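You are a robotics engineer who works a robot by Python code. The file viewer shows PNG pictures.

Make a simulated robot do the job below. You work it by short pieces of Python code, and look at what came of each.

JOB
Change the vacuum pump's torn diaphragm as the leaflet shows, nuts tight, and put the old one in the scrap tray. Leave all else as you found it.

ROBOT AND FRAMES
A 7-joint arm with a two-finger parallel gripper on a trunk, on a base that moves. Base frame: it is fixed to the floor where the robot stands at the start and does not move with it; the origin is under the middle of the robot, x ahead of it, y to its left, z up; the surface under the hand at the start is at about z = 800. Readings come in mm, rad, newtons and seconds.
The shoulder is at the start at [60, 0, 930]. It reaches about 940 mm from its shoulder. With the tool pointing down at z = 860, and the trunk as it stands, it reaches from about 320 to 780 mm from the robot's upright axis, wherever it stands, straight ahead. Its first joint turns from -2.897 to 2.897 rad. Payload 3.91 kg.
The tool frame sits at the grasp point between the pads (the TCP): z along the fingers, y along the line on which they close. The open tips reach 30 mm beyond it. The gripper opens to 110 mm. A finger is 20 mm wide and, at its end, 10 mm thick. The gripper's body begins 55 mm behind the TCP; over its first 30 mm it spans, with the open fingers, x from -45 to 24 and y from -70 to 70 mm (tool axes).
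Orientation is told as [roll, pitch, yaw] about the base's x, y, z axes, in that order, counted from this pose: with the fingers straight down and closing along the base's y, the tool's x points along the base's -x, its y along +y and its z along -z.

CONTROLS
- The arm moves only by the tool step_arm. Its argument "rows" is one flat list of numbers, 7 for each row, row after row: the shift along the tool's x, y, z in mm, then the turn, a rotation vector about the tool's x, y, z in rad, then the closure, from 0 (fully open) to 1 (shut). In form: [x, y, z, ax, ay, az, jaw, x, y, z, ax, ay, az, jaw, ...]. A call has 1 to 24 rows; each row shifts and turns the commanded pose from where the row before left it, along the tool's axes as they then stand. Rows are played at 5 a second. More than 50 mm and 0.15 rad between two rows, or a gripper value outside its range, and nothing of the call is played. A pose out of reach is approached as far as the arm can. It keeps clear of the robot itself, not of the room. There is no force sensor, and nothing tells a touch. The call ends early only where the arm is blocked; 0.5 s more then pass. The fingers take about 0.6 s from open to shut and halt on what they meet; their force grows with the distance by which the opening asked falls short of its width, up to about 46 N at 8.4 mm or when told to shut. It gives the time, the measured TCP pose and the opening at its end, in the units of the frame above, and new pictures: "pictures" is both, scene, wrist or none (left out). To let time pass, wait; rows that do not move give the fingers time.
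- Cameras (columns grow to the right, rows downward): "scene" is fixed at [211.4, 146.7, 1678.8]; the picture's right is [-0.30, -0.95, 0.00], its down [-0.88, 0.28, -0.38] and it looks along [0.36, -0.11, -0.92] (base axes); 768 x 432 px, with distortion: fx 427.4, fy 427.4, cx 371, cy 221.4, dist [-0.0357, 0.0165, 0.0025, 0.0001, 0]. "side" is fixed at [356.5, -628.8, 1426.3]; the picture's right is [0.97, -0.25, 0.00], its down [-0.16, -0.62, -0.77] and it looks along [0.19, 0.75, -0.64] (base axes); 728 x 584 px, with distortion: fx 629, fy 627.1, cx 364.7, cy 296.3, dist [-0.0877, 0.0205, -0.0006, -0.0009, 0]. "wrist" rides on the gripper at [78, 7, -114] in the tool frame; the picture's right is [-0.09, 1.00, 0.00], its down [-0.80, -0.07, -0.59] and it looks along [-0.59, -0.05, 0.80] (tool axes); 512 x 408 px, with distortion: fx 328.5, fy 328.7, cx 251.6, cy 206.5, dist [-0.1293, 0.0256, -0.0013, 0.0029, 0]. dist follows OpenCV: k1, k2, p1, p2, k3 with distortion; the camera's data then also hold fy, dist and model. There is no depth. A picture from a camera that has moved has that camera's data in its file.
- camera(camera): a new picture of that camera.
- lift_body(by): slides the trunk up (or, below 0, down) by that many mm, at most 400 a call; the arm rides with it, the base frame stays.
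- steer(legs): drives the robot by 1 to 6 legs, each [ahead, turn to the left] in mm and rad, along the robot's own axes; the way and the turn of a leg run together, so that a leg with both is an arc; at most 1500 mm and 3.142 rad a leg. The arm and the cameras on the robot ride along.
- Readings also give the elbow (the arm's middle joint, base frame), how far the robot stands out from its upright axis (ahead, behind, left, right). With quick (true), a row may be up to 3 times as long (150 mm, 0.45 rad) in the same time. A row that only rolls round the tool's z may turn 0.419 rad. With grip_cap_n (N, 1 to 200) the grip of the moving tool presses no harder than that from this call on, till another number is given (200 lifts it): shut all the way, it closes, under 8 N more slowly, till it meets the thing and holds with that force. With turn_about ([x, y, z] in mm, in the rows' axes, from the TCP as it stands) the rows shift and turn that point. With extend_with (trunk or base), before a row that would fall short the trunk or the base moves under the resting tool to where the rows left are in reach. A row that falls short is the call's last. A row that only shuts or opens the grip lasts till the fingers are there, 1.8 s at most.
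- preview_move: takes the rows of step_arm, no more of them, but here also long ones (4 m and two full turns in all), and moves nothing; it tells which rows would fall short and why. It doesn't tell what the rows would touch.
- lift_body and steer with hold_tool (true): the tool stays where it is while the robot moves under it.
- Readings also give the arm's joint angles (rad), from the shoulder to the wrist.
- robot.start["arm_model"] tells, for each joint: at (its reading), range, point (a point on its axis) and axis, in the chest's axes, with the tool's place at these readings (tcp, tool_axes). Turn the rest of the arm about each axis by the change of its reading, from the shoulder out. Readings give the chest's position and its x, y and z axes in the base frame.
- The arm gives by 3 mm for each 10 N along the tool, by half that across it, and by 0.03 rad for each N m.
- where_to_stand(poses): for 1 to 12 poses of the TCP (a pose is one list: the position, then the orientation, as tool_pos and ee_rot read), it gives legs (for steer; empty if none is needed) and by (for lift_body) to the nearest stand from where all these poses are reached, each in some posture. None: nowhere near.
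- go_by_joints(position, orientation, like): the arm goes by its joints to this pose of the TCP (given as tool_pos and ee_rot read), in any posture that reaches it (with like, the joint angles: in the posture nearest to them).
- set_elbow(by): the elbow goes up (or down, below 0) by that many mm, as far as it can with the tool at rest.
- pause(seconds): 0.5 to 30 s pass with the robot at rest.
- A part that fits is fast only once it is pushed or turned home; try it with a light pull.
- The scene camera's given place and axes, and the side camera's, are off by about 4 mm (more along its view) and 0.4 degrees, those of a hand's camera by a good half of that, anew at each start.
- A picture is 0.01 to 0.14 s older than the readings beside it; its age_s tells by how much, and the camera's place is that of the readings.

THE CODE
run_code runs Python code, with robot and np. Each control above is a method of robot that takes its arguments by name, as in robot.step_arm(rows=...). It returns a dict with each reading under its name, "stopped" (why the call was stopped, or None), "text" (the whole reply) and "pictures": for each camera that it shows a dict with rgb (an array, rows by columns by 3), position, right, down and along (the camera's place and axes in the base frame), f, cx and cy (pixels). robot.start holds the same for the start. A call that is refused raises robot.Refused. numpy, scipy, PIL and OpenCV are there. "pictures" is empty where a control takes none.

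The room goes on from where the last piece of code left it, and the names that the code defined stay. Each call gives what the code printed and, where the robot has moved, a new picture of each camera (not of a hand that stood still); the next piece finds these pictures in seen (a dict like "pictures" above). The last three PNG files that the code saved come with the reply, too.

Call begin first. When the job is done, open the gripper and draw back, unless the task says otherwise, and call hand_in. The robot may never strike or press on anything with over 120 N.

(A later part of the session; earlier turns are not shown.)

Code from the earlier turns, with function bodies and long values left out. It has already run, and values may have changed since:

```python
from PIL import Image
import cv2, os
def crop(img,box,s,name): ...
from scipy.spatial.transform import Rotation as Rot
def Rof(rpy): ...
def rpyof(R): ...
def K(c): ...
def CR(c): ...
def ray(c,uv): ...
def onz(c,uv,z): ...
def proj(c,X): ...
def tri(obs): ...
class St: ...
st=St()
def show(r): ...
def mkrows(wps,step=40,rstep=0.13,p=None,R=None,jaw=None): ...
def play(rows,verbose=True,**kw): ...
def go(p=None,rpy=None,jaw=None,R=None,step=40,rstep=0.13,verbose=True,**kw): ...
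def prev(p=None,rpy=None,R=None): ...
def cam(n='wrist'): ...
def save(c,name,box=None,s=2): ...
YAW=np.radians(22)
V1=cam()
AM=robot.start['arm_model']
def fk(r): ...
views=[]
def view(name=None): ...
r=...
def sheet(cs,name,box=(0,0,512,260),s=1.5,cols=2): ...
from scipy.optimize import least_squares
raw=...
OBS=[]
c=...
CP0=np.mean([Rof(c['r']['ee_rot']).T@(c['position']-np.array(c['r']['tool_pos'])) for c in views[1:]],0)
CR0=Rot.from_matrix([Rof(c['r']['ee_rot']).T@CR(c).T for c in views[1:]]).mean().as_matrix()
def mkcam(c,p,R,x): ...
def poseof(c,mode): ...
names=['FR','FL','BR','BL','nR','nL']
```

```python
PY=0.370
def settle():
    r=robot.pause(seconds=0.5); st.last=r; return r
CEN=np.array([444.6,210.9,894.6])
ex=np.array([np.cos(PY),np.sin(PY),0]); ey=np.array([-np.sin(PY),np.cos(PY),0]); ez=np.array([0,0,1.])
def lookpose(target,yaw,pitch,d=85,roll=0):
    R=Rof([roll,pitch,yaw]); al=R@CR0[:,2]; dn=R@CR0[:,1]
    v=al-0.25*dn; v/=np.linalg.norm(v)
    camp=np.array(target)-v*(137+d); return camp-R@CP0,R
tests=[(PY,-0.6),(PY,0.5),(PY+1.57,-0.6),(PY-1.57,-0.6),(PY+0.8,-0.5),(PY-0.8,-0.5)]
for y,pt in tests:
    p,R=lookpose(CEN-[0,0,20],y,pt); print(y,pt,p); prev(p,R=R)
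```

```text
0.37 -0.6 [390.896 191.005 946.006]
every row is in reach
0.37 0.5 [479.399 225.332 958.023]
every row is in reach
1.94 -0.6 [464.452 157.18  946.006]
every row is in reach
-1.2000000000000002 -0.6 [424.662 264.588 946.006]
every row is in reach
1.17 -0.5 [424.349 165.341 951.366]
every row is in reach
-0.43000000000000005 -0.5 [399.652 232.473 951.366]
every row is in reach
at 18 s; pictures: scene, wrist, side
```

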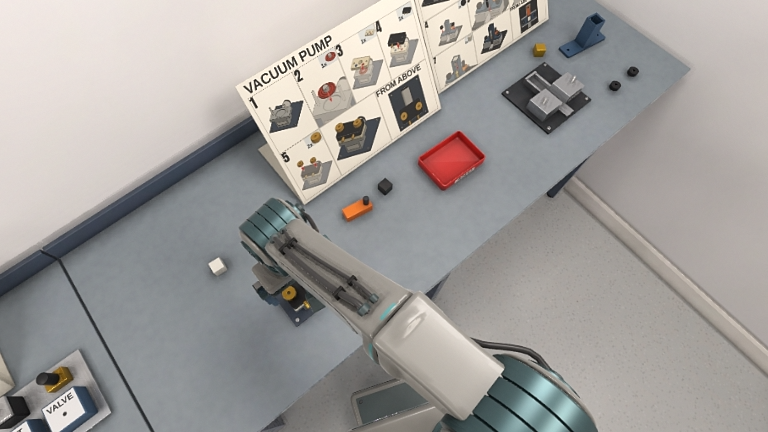

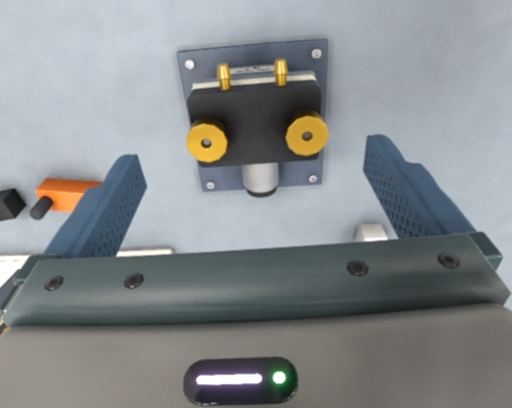

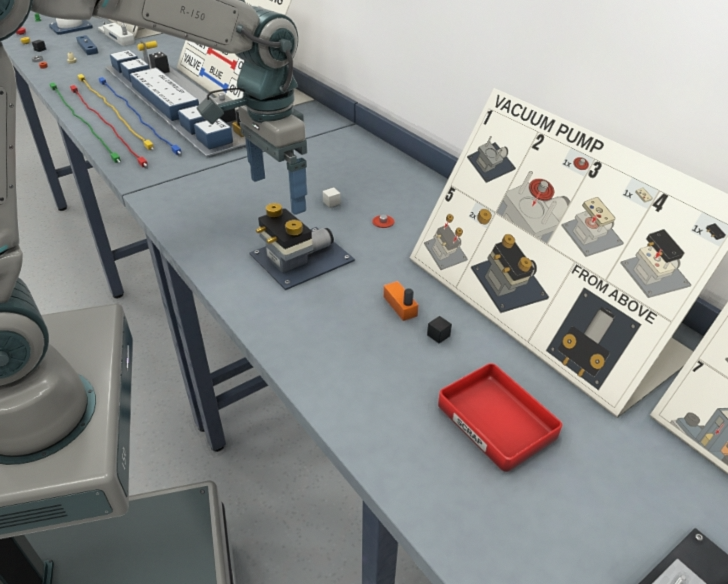

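```python
n0=len(views)
for y,pt in [(PY,-0.6),(PY,0.5),(PY+0.8,-0.5),(PY+1.57,-0.6),(PY-0.8,-0.5),(PY-1.57,-0.6)]:
    go([444,211,985],[0,0,rpyof(st.R)[2]],verbose=False); go(None,[0,0,y],rstep=0.35,verbose=False)
    p,R=lookpose(CEN-[0,0,20],y,pt); go(p,R=R,verbose=False); r=settle(); show(r); print('  fk',fk(r)[0],rpyof(fk(r)[1])); view()
go([444,211,985],[0,0,rpyof(st.R)[2]],verbose=False); go(None,[0,0,PY],rstep=0.35)
sheet(views[n0:],'a.png')
save(views[n0],'b.png',(160,30,350,230),6)
save(views[n0+3],'c.png',(130,30,350,230),6)
```

```text
t 21.3 pos [391.1 189.5 944.5] rot [ 0.005 -0.599  0.367] w 109.9 stop None | cmd [390.896 191.005 946.006] [ 0.   -0.6   0.37] | q [-0.34  -0.171  0.222  2.436 -0.257  0.291  0.426]
  fk [389.979 188.675 945.279] [ 0.004 -0.6    0.367]
t 24.8 pos [477.1 224.1 957.6] rot [-0.002  0.498  0.371] w 109.9 stop None | cmd [479.399 225.332 958.023] [-0.    0.5   0.37] | q [-0.442  0.555  0.047  1.4    0.03   1.682  0.113]
  fk [476.98  223.503 956.816] [-0.002  0.498  0.37 ]
t 28.9 pos [422.9 165.2 950.9] rot [-0.001 -0.501  1.173] w 109.9 stop None | cmd [424.349 165.341 951.366] [-0.   -0.5   1.17] | q [-0.183 -0.017  0.04   2.232  0.634  0.723 -1.389]
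  fk [423.607 164.031 950.631] [ 0.001 -0.502  1.171]
t 33.0 pos [464.3 155.6 946.1] rot [-0.001 -0.596  1.946] w 109.9 stop None | cmd [464.452 157.18  946.006] [-0.   -0.6   1.94] | q [ 0.066  0.281  0.204  1.904  0.569  1.18  -2.089]
  fk [464.561 154.36  946.085] [-0.002 -0.596  1.944]
t 38.0 pos [399.5 231.  951.1] rot [-0.001 -0.5   -0.43 ] w 109.9 stop None | cmd [399.652 232.473 951.366] [ 0.   -0.5  -0.43] | q [-0.73   0.072  0.106  2.131 -0.642  0.888  1.665]
  fk [398.056 231.03  949.927] [-0.003 -0.5   -0.428]
t 42.3 pos [424.1 266.  945.4] rot [ 0.003 -0.604 -1.2  ] w 109.9 stop None | cmd [424.662 264.588 946.006] [ 0.  -0.6 -1.2] | q [-0.927  0.38  -0.086  1.756 -0.515  1.337  2.248]
  fk [423.844 263.502 945.048] [ 0.004 -0.603 -1.2  ]
t 45.3 pos [442.5 210.7 985.1] rot [0.    0.001 0.369] w 109.9 stop None | cmd [444. 211. 985.] [0.   0.   0.37] | q [-0.442  0.171  0.066  1.819 -0.012  1.152  0.143]
at 45 s; pictures: scene, wrist, side, a.png, b.png, c.png
```

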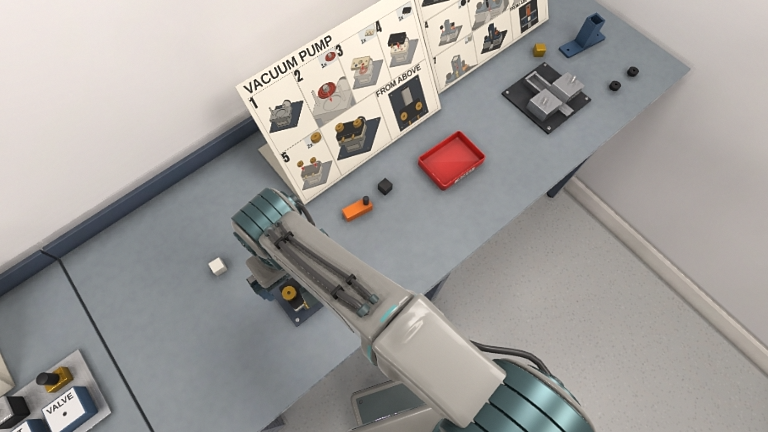

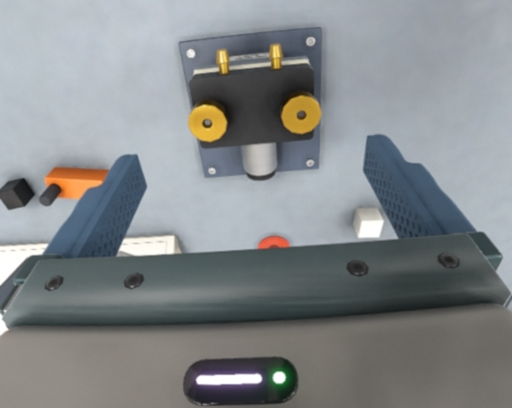

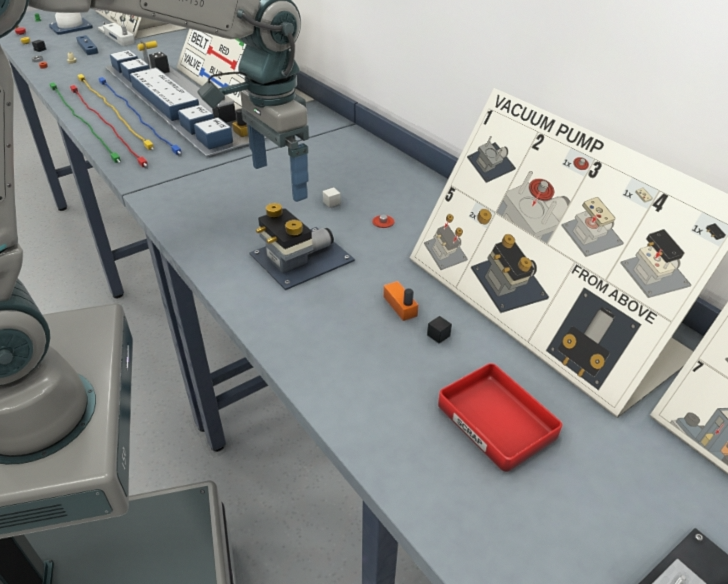

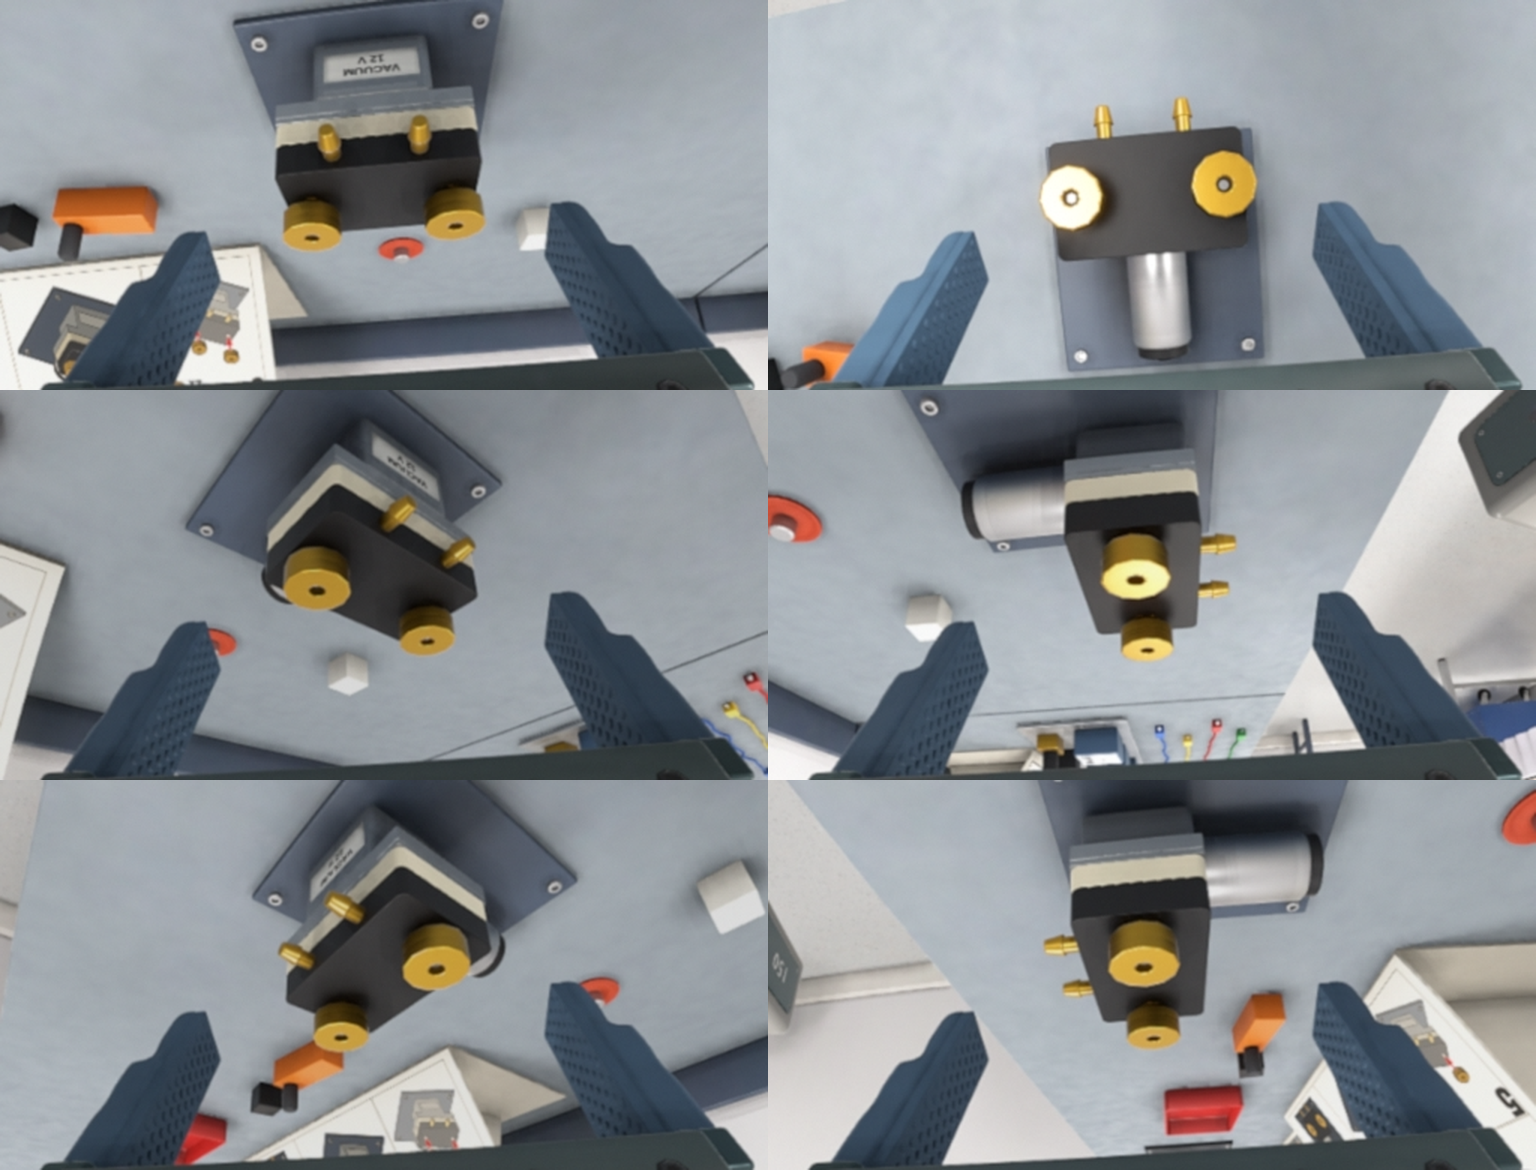

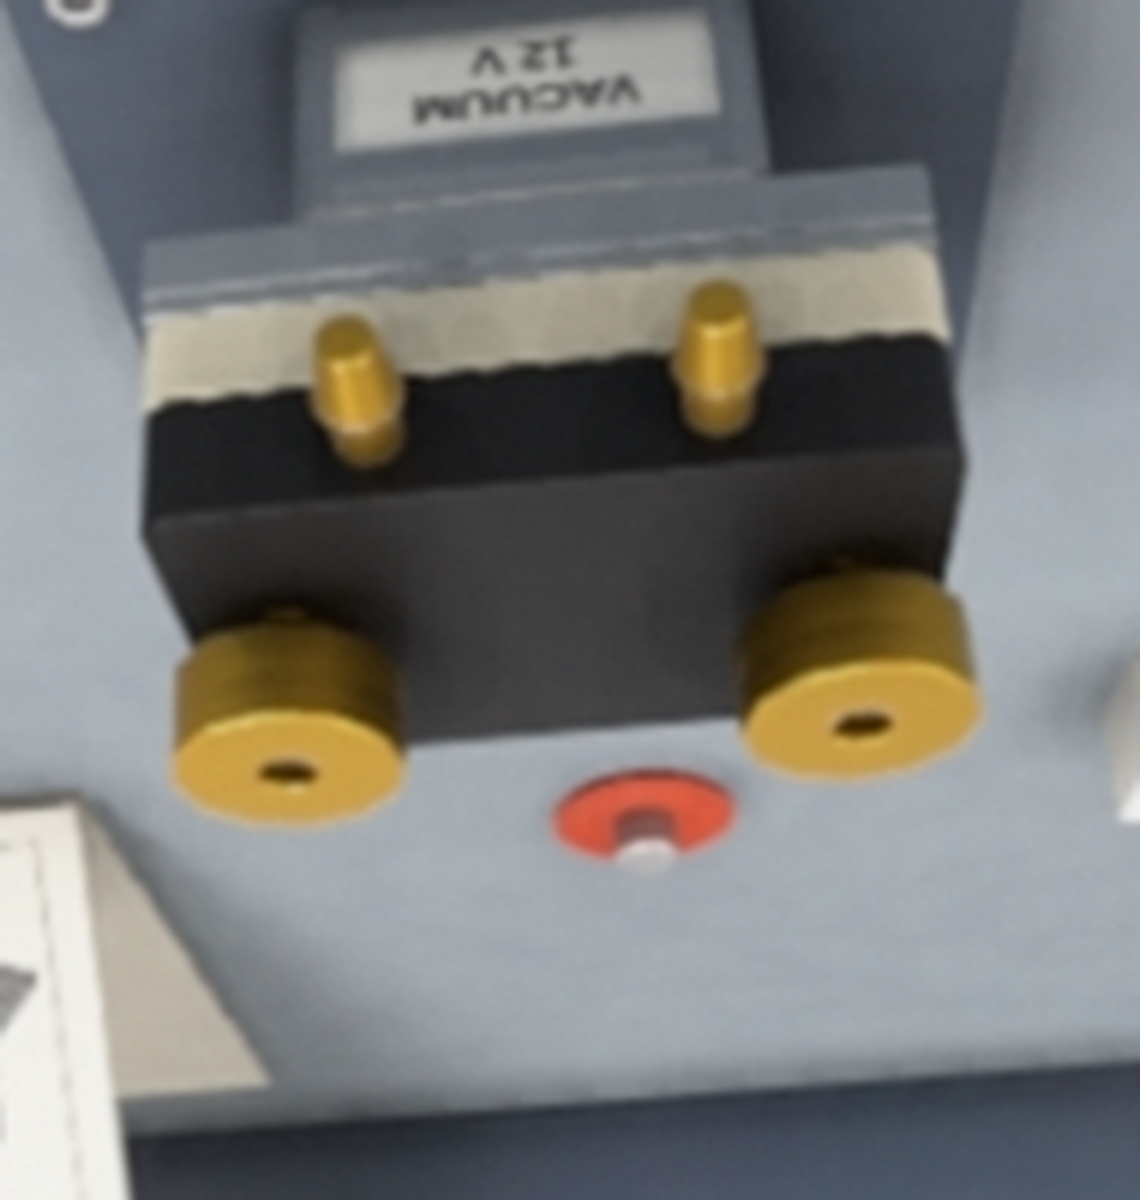

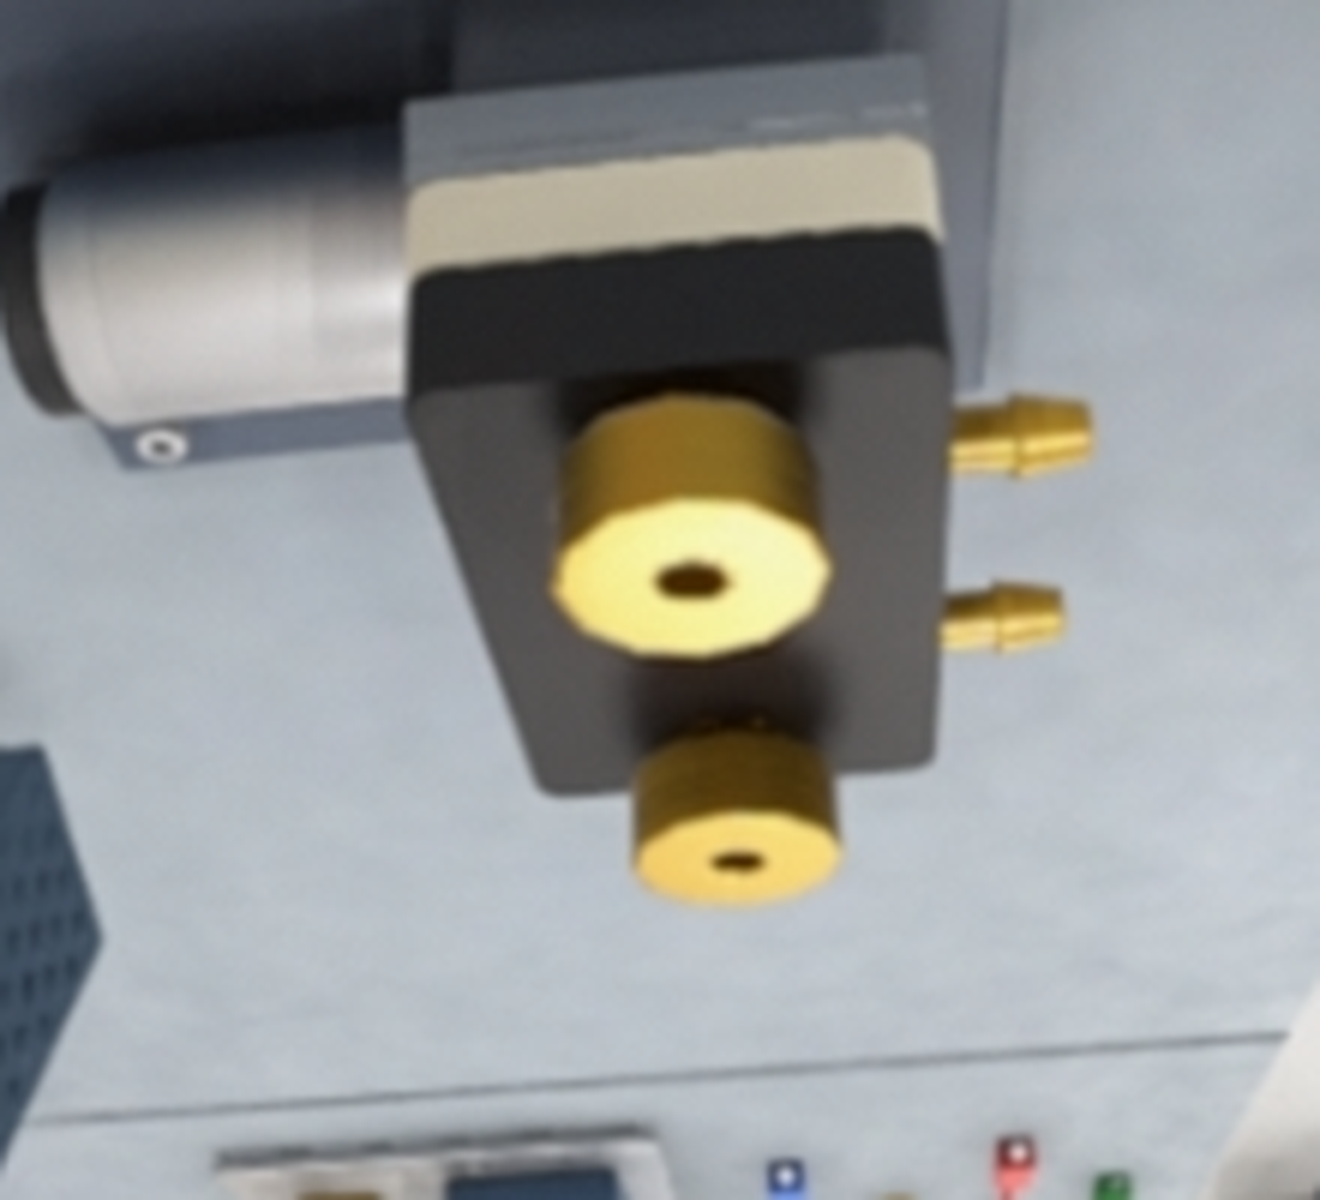

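```python
raw.update({7:(1.5,(0,0),dict(FR=(259,45),FL=(480,20.5),nR=(311.5,238),nL=(455.5,226))),
8:(1.5,(768,0),dict(BR=(1080,356),BL=(1248,344),nR=(1071,198),nL=(1223.5,184.5))),
9:(1.5,(0,390),dict(BR=(206.5,531),FL=(478,491.5),nR=(317,591),nL=(427.5,641.5))),
10:(1.5,(768,390),dict(BR=(929.5,408),BL=(1003,546.5),nR=(1136,579.5),nL=(1147.5,650.5))),
11:(1.5,(0,780),dict(FR=(275,900),BL=(555,887),nL=(436.5,969),nR=(341,1037.5))),
12:(1.5,(768,780),dict(BR=(1293,907.5),nL=(1143.5,967.5),nR=(1153,1038)))})
OBS=[]
for i,(s,o,d) in raw.items():
    for n,uv in d.items(): OBS.append((i,n,(np.array(uv)-o+0.5)/s-0.5))
NV=len(raw)
def ba(mode,sp=0.5,sr=0.0015):
    X0=np.array([tri([(views[i],uv) for i,m,uv in OBS if m==n])[0] for n in names])
    ps=[poseof(views[i],mode) for i in range(NV)]
    def cams(x):
        E=x[24:].reshape(-1,6)
        return {i:mkcam(views[i],ps[i][0]+E[i,:3],Rot.from_rotvec(E[i,3:]).as_matrix()@ps[i][1],x) for i in raw}
    def res(x):
        X=x[6:24].reshape(-1,3); E=x[24:].reshape(-1,6); cs=cams(x)
        return np.concatenate([(proj(cs[i],X[names.index(n)])[0]-uv)/0.3 for i,n,uv in OBS]+[x[:3]/2.0,x[3:6]/0.004,(E[:,:3]/sp).ravel(),(E[:,3:]/sr).ravel()])
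    s=least_squares(res,np.r_[np.zeros(6),X0.ravel(),np.zeros(6*NV)],x_scale='jac')
    cov=np.linalg.inv(s.jac.T@s.jac)
    print(mode,'cost',s.cost,'rms',0.3*np.sqrt(np.mean(s.fun[:2*len(OBS)]**2)),'mount',CP0+s.x[:3],s.x[3:6]*1000,'sd',np.sqrt(np.diag(cov))[:3]); print(s.x[6:24].reshape(-1,3)); 
    return s.x,cams(s.x)
xm,_=ba('meas',0.8); print(xm[24:].reshape(-1,6)[:,:3])
xc,_=ba('cmd',0.8); print(xc[24:].reshape(-1,6)[:,:3])
xf,CS=ba('fk'); print(xf[24:].reshape(-1,6)[:,:3])
```

```text
meas cost 30.65894094690021 rms 0.1664751203816722 mount [  77.672    6.473 -114.151] [ 2.07   3.203 -1.624] sd [0.757 0.415 1.691]
[[435.527 154.449 808.404]
 [398.583 247.332 807.731]
 [542.661 196.701 807.888]
 [505.718 289.842 807.765]
 [456.335 183.25  893.793]
 [433.606 240.681 893.998]]
[[-0.367 -0.191  0.352]
 [ 0.326  0.464 -0.732]
 [ 0.388  0.336 -0.184]
 [ 0.097 -1.096 -0.395]
 [ 0.538  0.066  0.126]
 [-1.18   0.169  0.976]
 [ 1.     0.453  0.113]
 [-0.735  0.262  0.117]
 [ 0.082  0.062  0.366]
 [ 0.44  -0.067 -0.217]
 [-0.299 -0.048  0.412]
 [-0.218  0.434 -0.883]
 [-0.072 -0.843 -0.05 ]]
cmd cost 43.33110305080126 rms 0.18988287955014413 mount [  77.375    6.82  -112.913] [2.525 1.244 0.341] sd [0.756 0.413 1.692]
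[[436.508 155.343 808.639]
 [400.018 247.864 807.94 ]
 [543.068 197.013 808.04 ]
 [506.726 289.827 808.039]
 [457.271 183.837 893.658]
 [434.874 241.017 893.906]]
[[-1.447  1.153  1.774]
 [-0.227  0.769 -0.559]
 [-0.108  0.868  0.087]
 [ 0.331  0.862  0.026]
 [-0.155 -0.277  0.386]
 [-0.339 -1.02   0.468]
 [ 0.265 -0.401 -0.391]
 [ 0.227 -0.604 -0.94 ]
 [-0.536 -0.727  0.233]
 [ 0.211  0.498 -0.397]
 [ 0.409 -0.873  0.421]
 [ 0.539 -0.588 -0.692]
 [ 0.83   0.341 -0.416]]
fk cost 32.62331721022256 rms 0.16953529096554784 mount [  77.175    6.669 -112.947] [ 2.616  3.42  -0.784] sd [0.632 0.351 1.499]
[[435.149 153.843 808.205]
 [398.426 246.327 807.627]
 [541.838 195.825 807.527]
 [505.19  288.631 807.331]
 [455.968 182.491 893.151]
 [433.389 239.68  893.383]]
[[ 0.091  0.502  0.109]
 [-0.055  0.381 -0.439]
 [ 0.448 -0.007  0.271]
 [ 0.13  -0.044  0.296]
 [ 0.177  0.149  0.311]
 [-0.132 -0.027  0.362]
 [ 0.194 -0.025 -0.306]
 [-0.323 -0.145 -0.775]
 [ 0.126 -0.467  0.501]
 [-0.214 -0.066 -0.24 ]
 [-0.62   0.189  0.12 ]
 [ 0.374 -0.448  0.174]
 [-0.196  0.009 -0.383]]
at 45 s; pictures: none, as the robot has not moved
```

```python
xm,CS=ba('meas',0.8)
XC=xm[:6].copy(); PTS=dict(zip(names,xm[6:24].reshape(-1,3)))
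PY=0.377
ex=np.array([np.cos(PY),np.sin(PY),0]); ey=np.array([-np.sin(PY),np.cos(PY),0])
C0=(PTS['nR']+PTS['nL'])/2; C0[2]=0
def PW(u,v,z): return C0+u*ex+v*ey+z*ez
def WP(X): X=np.array(X)-C0; return np.array([X@ex,X@ey,X[2]])
for n in names: print(n,WP(PTS[n]))
def px(xy,box,s): return (np.array(xy)+0.5)/s-0.5+np.array(box[:2])
def onplane(c,uv,n,d):
    o,v=ray(c,uv); return o+v*(d-o@n)/(v@n)
# head top face from view 8
for z in (875,877,879):
    print(z,[WP(onz(CS[8],px(np.array(q)-[768,0],(0,0),1.5),z)) for q in [(1140,135),(1150,254.5),(1052,160),(1248,230)]])
for a in (24,25,26):
    print('front',a,[round(onplane(CS[7],px(q,(160,30),6),ex,C0@ex-a)[2],1) for q in [(550,487),(550,365),(550,283),(550,195)]])
for b in (40,41,42,43):
    print('side',b,[round(onplane(CS[10],px(q,(130,30),6),ey,C0@ey-b)[2],1) for q in [(680,366),(680,248),(680,157),(680,78)]])
print('nut',[WP(onplane(CS[10],px(q,(130,30),6),ey,C0@ey-30.9-12.5)) for q in [(690,498),(690,395)]], [WP(onz(CS[10],px(q,(130,30),6),893.9)) for q in [(553,585),(832,572),(690,498),(695,660)]])
save(views[8],'a.png',(160,50,350,250),6)
```

```text
meas cost 30.65894094690021 rms 0.1664751203816722 mount [  77.672    6.473 -114.151] [ 2.07   3.203 -1.624] sd [0.757 0.415 1.691]
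[[435.527 154.449 808.404]
 [398.583 247.332 807.731]
 [542.661 196.701 807.888]
 [505.718 289.842 807.765]
 [456.335 183.25  893.793]
 [433.606 240.681 893.998]]
FR [-29.954 -50.001 808.404]
FL [-30.11   49.96  807.731]
BR [ 85.211 -50.155 807.888]
BL [ 85.151  50.045 807.765]
nR [ -0.005 -30.882 893.793]
nL [  0.005  30.882 893.998]
875 [array([-26.278,  -1.514, 875.   ]), array([ 26.109,  -1.253, 875.   ]), array([-19.256, -41.354, 875.   ]), array([ 18.708,  42.719, 875.   ])]
877 [array([-25.852,  -1.444, 877.   ]), array([ 26.059,  -1.185, 877.   ]), array([-18.894, -40.922, 877.   ]), array([ 18.725,  42.388, 877.   ])]
879 [array([-25.427,  -1.374, 879.   ]), array([ 26.009,  -1.117, 879.   ]), array([-18.533, -40.49 , 879.   ]), array([ 18.743,  42.057, 879.   ])]
front 24 [np.float64(877.4), np.float64(862.4), np.float64(851.7), np.float64(839.6)]
front 25 [np.float64(878.1), np.float64(863.2), np.float64(852.6), np.float64(840.6)]
front 26 [np.float64(878.8), np.float64(864.0), np.float64(853.4), np.float64(841.5)]
side 40 [np.float64(876.2), np.float64(862.0), np.float64(850.4), np.float64(839.7)]
side 41 [np.float64(877.0), np.float64(863.0), np.float64(851.4), np.float64(840.8)]
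side 42 [np.float64(877.9), np.float64(863.9), np.float64(852.4), np.float64(841.9)]
side 43 [np.float64(878.7), np.float64(864.8), np.float64(853.4), np.float64(842.9)]
nut [array([ -0.777, -43.4  , 893.522]), array([ -1.205, -43.4  , 882.361])] [array([ 13.085, -32.298, 893.9  ]), array([-12.896, -30.557, 893.9  ]), array([ -0.811, -43.925, 893.9  ]), array([  1.152, -16.88 , 893.9  ])]
at 45 s; pictures: a.png
```

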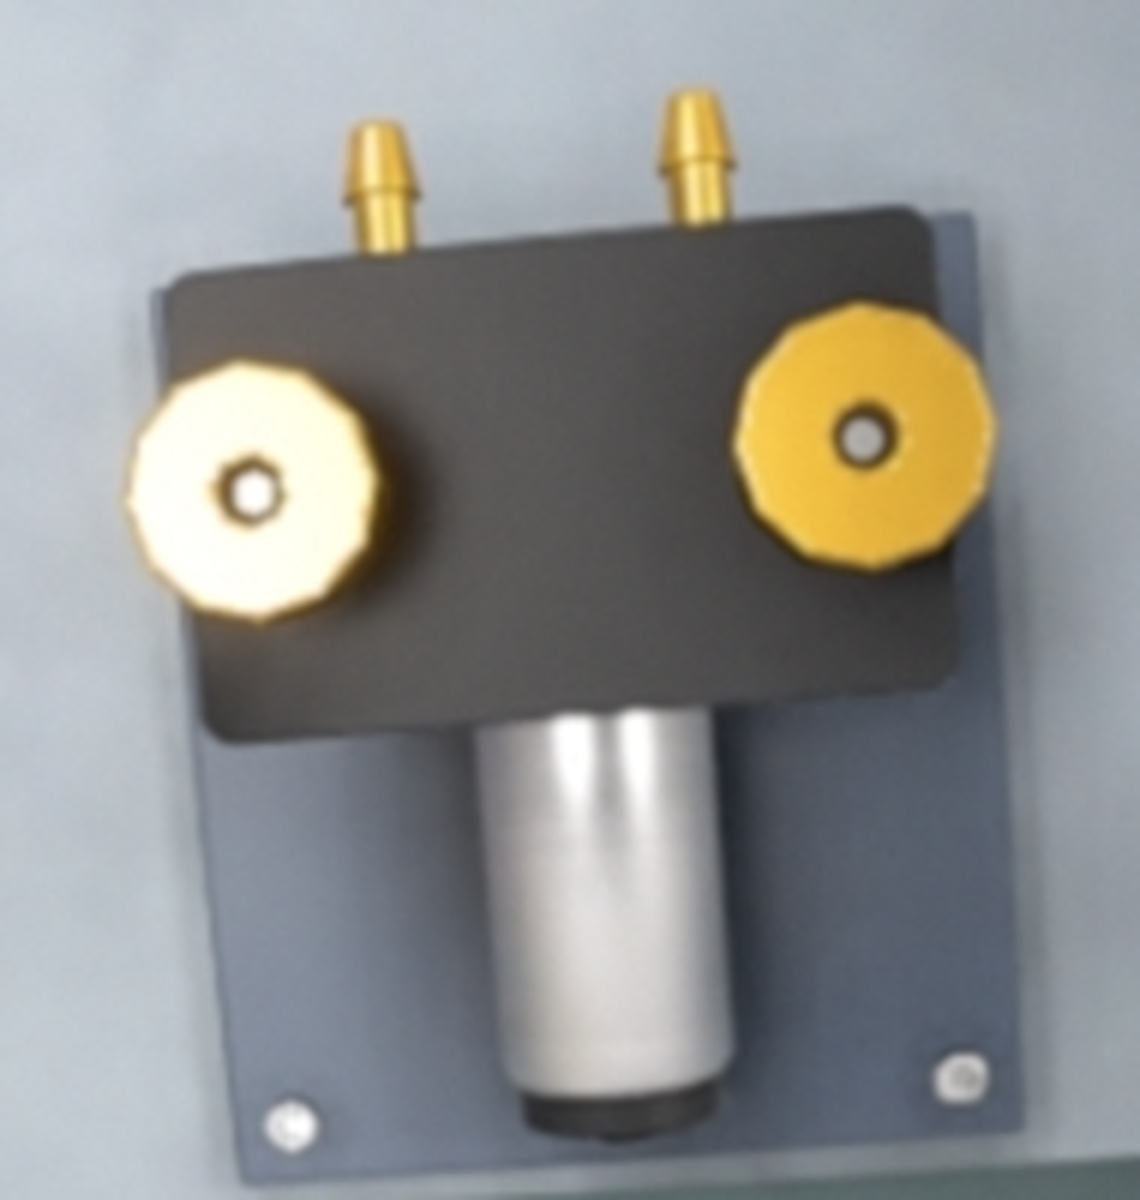

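```python
TC=mkcam(views[0],np.zeros(3),np.eye(3),XC)   # wrist camera in the tool frame
c=view(); 
sheet([c],'a.png',box=(90,110,430,260),s=4,cols=1)
def jawfor(w): return float(np.clip(1-w/110,0,1))
go(jaw=jawfor(26)); r=settle(); show(r); c=view()
def over(c,pts,name,box,s,camd=None,lines=()):
    im=np.array(Image.fromarray(c['rgb']).crop(box).resize((int((box[2]-box[0])*s),int((box[3]-box[1])*s)),Image.LANCZOS))
    f=lambda X:((proj(camd or c,X)-box[:2]+0.5)*s-0.5)
    if len(pts):
        for q in f(pts): cv2.circle(im,tuple(int(round(a)) for a in q),3,(0,255,0),1)
    for L in lines: cv2.polylines(im,[np.round(f(L)).astype(np.int32)],False,(0,255,255),1,cv2.LINE_AA)
    if name: Image.fromarray(im).save(name)
    return im
w=r['width']/2
over(c,[[sx*10,sy*w,z] for sx in(-1,1) for sy in (-1,1) for z in (30,0)],'b.png',(170,110,330,260),7,TC)
for q,y in [((137,155),-55),((147,187),-55),((367,137),55),((364,172),55)]: print(onplane(TC,q,np.array([0,1,0]),y))
```

```text
t 46.0 pos [444.5 209.5 985.5] rot [0.    0.001 0.373] w 26.0 stop None | cmd [444. 211. 985.] [0.   0.   0.37] | q [-0.442  0.173  0.066  1.819 -0.012  1.15   0.141]
t 46.5 pos [444.5 209.5 985.5] rot [0.    0.001 0.373] w 26.0 stop None | cmd [444. 211. 985.] [0.   0.   0.37] | q [-0.442  0.173  0.066  1.819 -0.012  1.15   0.141]
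[ 10.072 -55.     26.538]
[ -8.547 -55.     26.573]
[10.063 55.    26.259]
[-7.861 55.    24.448]
at 47 s; pictures: scene, wrist, side, a.png, b.png
```

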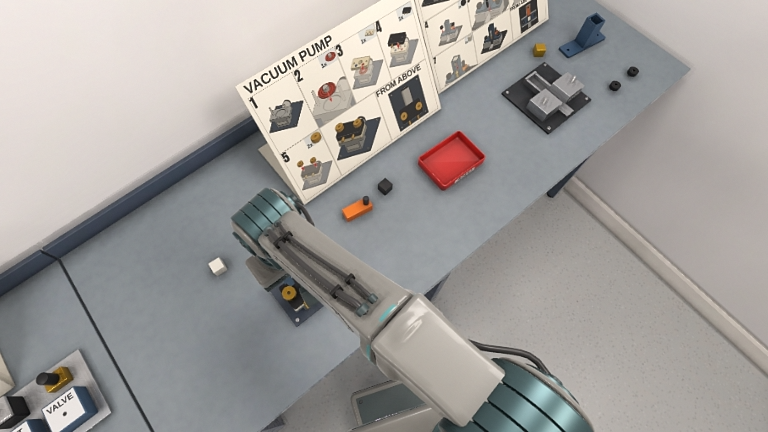

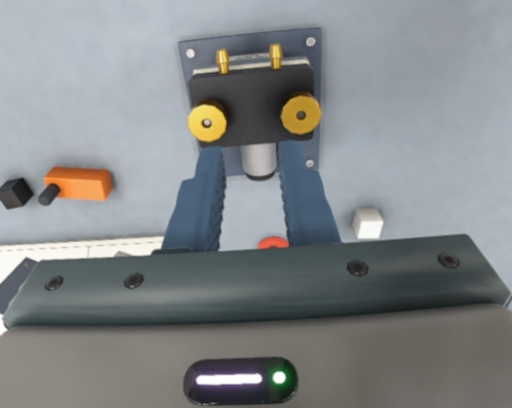

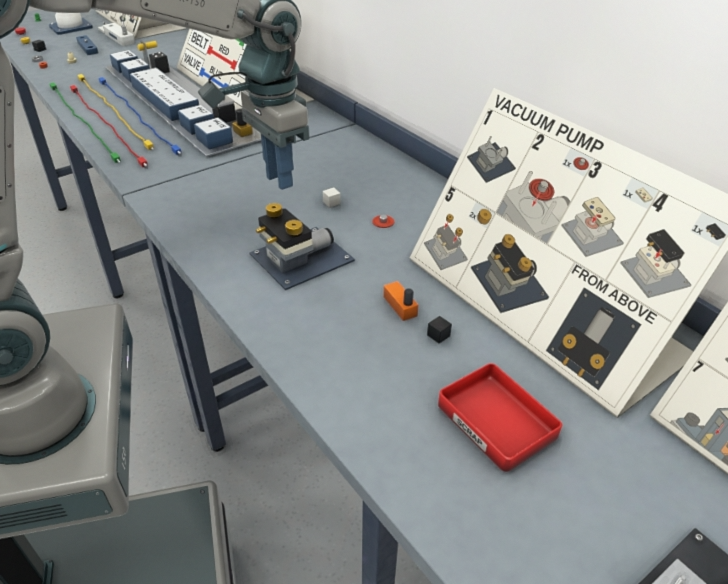

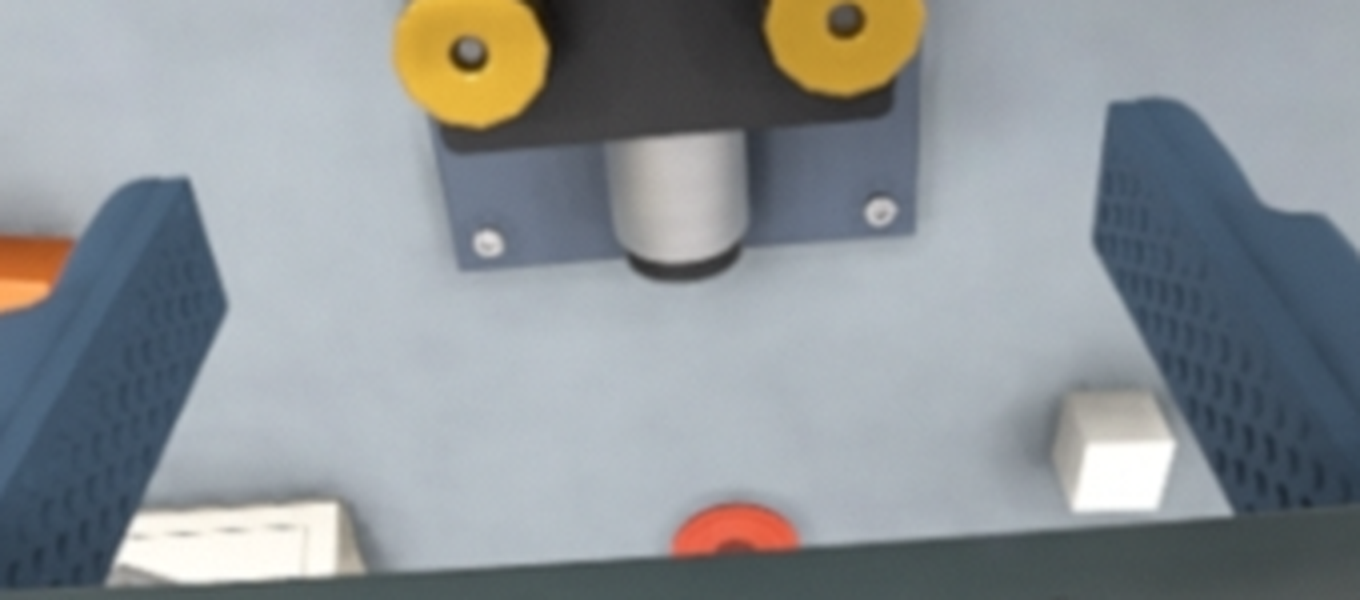

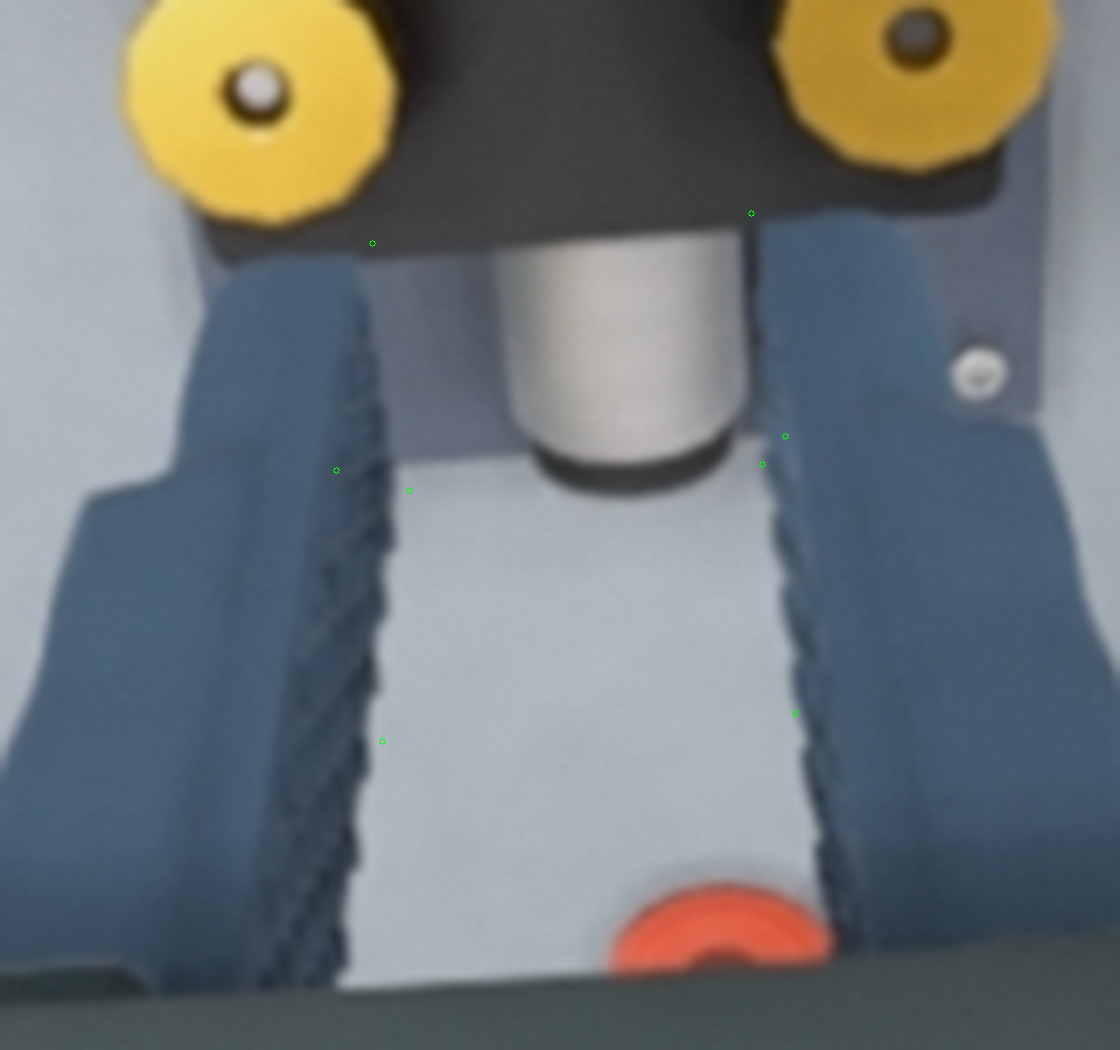

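```python
FKOFF=np.array([0.4,0.9,0.6])
def est(r=None):
    r=r or st.last; pf,Rf=fk(r)
    return (np.array(r['tool_pos'])+pf+FKOFF)/2, Rot.from_matrix([Rf,Rof(r['ee_rot'])]).mean().as_matrix()
def wview():
    r=settle(); c=robot.camera(camera='wrist')['pictures']['wrist']; c['r']=r; c['cmd']=(st.p.copy(),st.R.copy())
    p,R=est(r); d=mkcam(c,p,R,XC); d['tp']=p; d['tR']=R; views.append(d); return d
def circ(C,r,n=48): 
    a=np.linspace(0,2*np.pi,n+1); return np.array(C)+r*np.c_[np.cos(a),np.sin(a),0*a]
def rect(u0,u1,v0,v1,z): return np.array([PW(u0,v0,z),PW(u1,v0,z),PW(u1,v1,z),PW(u0,v1,z),PW(u0,v0,z)])
SCR=[PTS[n] for n in ['FR','FL','BR','BL']]
def yawnow(): return st.yaw
def turn(to,dz=0,rstep=0.25,jaw=None,verbose=True,dxy=(0,0)):
    # pure turn about the vertical, to an unwrapped yaw
    n=max(1,int(np.ceil(abs(to-st.yaw)/rstep))); p0=st.p.copy(); y0=st.yaw
    wps=[(p0+np.array([dxy[0],dxy[1],dz])*(i+1)/n,Rof([0,0,y0+(to-y0)*(i+1)/n]),jaw) for i in range(n)]
    r=play(mkrows(wps,40,0.42),verbose); st.yaw=to
    if r['stopped']:
        y=r['ee_rot'][2]; st.yaw=y+2*np.pi*round(((y0+to)/2-y)/(2*np.pi))
    return r
st.yaw=rpyof(st.R)[2]
OFF=np.array([1.2,0.4,0])
NR=PW(0,-31,0); NL=PW(0,31,0)
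go(NR+OFF+[0,0,950],jaw=jawfor(42))
turn(PY+np.radians(15))
go(NR+OFF+[0,0,932],step=10)
c=wview(); print(WP(c['tp']),rpyof(c['tR']))
over(c,SCR,'a.png',(150,40,400,240),5,lines=[circ(NR+[0,0,894],13),circ(NR+[0,0,894],3),circ(NL+[0,0,894],13),rect(-26,26,-42,42,878)]);
```

```text
t 47.4 pos [457.  183.2 951.2] rot [0.    0.002 0.372] w 42.0 stop None | cmd [457.583 183.542 950.   ] [0.   0.   0.37] | q [-0.394  0.202  0.042  1.88  -0.009  1.059  0.068]
t 48.1 pos [457.  183.1 951. ] rot [0.001 0.001 0.645] w 42.0 stop None | cmd [457.583 183.542 950.   ] [0.    0.    0.639] | q [-0.365  0.202  0.075  1.881 -0.017  1.059 -0.197]
t 49.0 pos [456.9 182.3 932.8] rot [0.001 0.    0.641] w 42.0 stop None | cmd [457.583 183.542 932.   ] [0.    0.    0.639] | q [-0.367  0.223  0.077  1.911 -0.021  1.009 -0.19 ]
[  0.587 -31.298 932.422] [0.    0.    0.642]
at 49 s; pictures: scene, wrist, side, a.png
```

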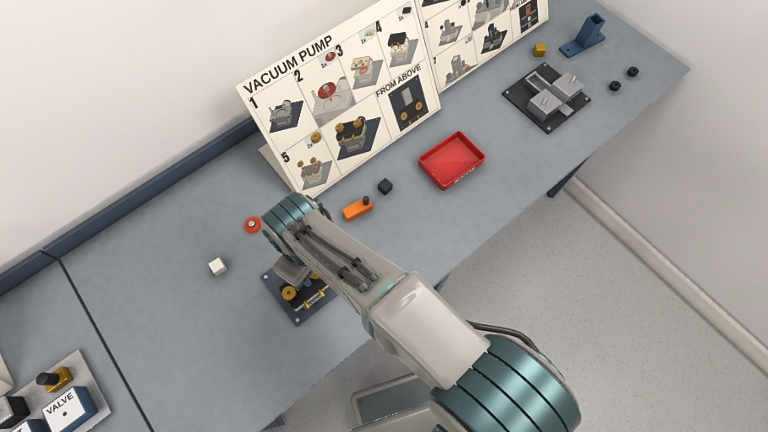

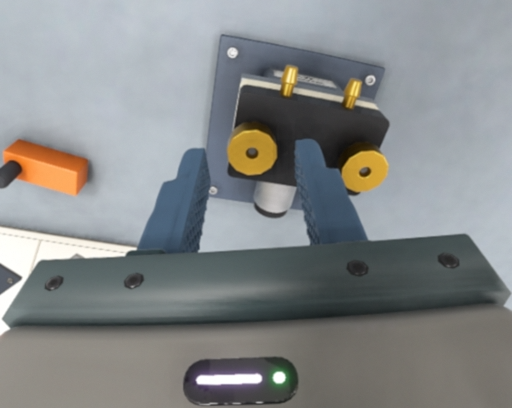

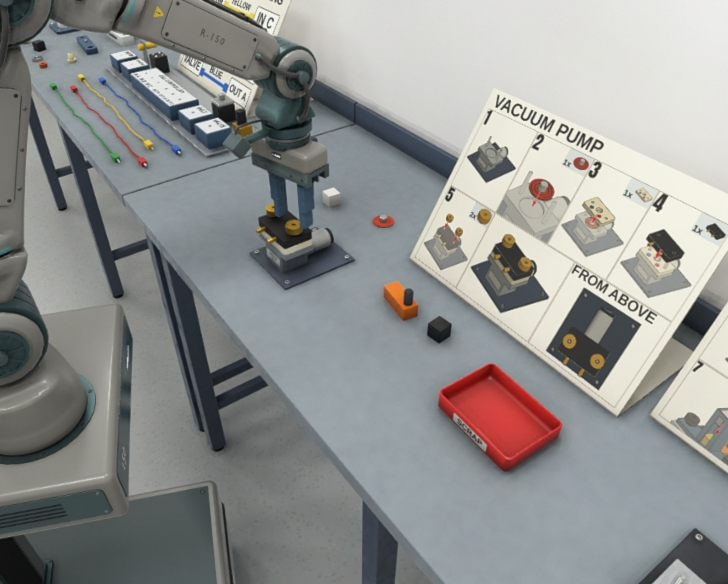

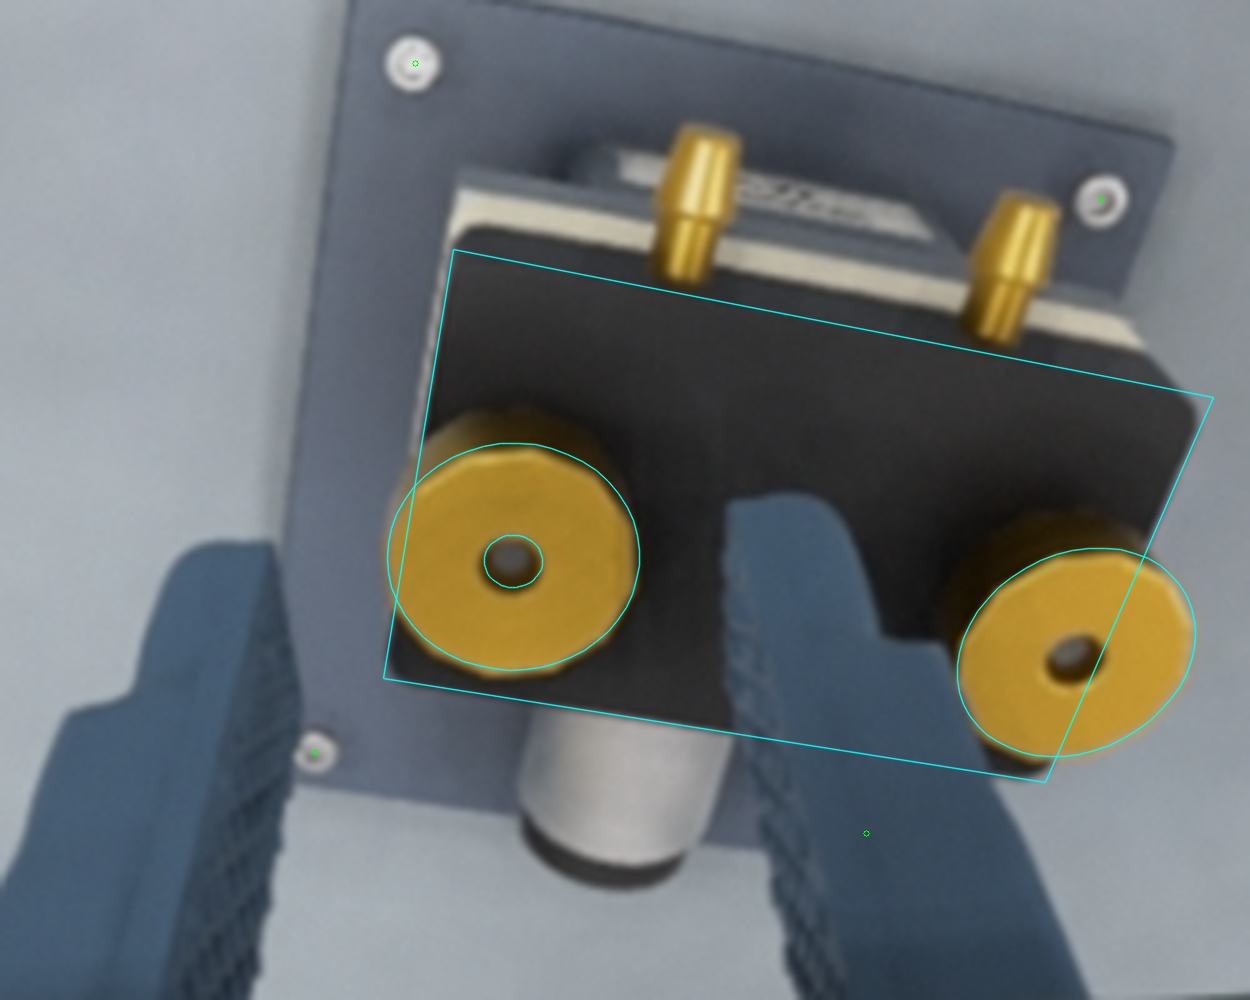

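```python
def info(tag=''):
    r=st.last; p,R=est(r); print(tag,'t',r['clock'],'est',WP(p),'cmd',WP(st.p-OFF),'rp',rpyof(R)[:2],'yawerr %.4f'%(((rpyof(R)[2]-st.yaw)+np.pi)%(2*np.pi)-np.pi),'w',r['width'],r['stopped'] or '')
d=np.radians
turn(PY+d(-75),verbose=False)
go(NR+OFF+[0,0,910.5],step=8,verbose=False); c0=wview(); info('down')
go(jaw=1.0,verbose=False); c1=wview(); info('shut')
for k in range(3):
    turn(st.yaw+d(30),rstep=0.1,verbose=False); settle(); info('turn')
c2=wview()
def nutsheet(cs,name,box=(150,70,400,250),s=3,zs=(894,894)):
    ims=[over(c,SCR,None,box,s,lines=[circ(NR+[0,0,zs[0]],13),circ(NL+[0,0,zs[1]],13),rect(-26,26,-42,42,878)]) for c in cs]
    if len(ims)%2: ims.append(ims[0]*0)
    Image.fromarray(np.vstack([np.hstack(ims[i:i+2]) for i in range(0,len(ims),2)])).save(name)
nutsheet([c0,c1,c2],'a.png')
```

```text
down t 52.6 est [  0.599 -31.49  910.286] cmd [ -0.  -31.  910.5] rp [-0.002  0.001] yawerr 0.0029 w 42.0 
shut t 53.9 est [  0.917 -31.422 910.439] cmd [ -0.  -31.  910.5] rp [-0.001  0.001] yawerr 0.0020 w 23.9 
turn t 56.0 est [  1.085 -31.34  910.153] cmd [ -0.  -31.  910.5] rp [-0.003  0.001] yawerr -0.0010 w 23.9 
turn t 58.5 est [  0.597 -31.001 910.031] cmd [ -0.  -31.  910.5] rp [-0.002  0.002] yawerr 0.0022 w 23.9 
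turn t 60.6 est [  0.764 -30.565 910.57 ] cmd [ -0.  -31.  910.5] rp [-0.001  0.001] yawerr 0.0003 w 23.9
at 61 s; pictures: scene, wrist, side, a.png
```

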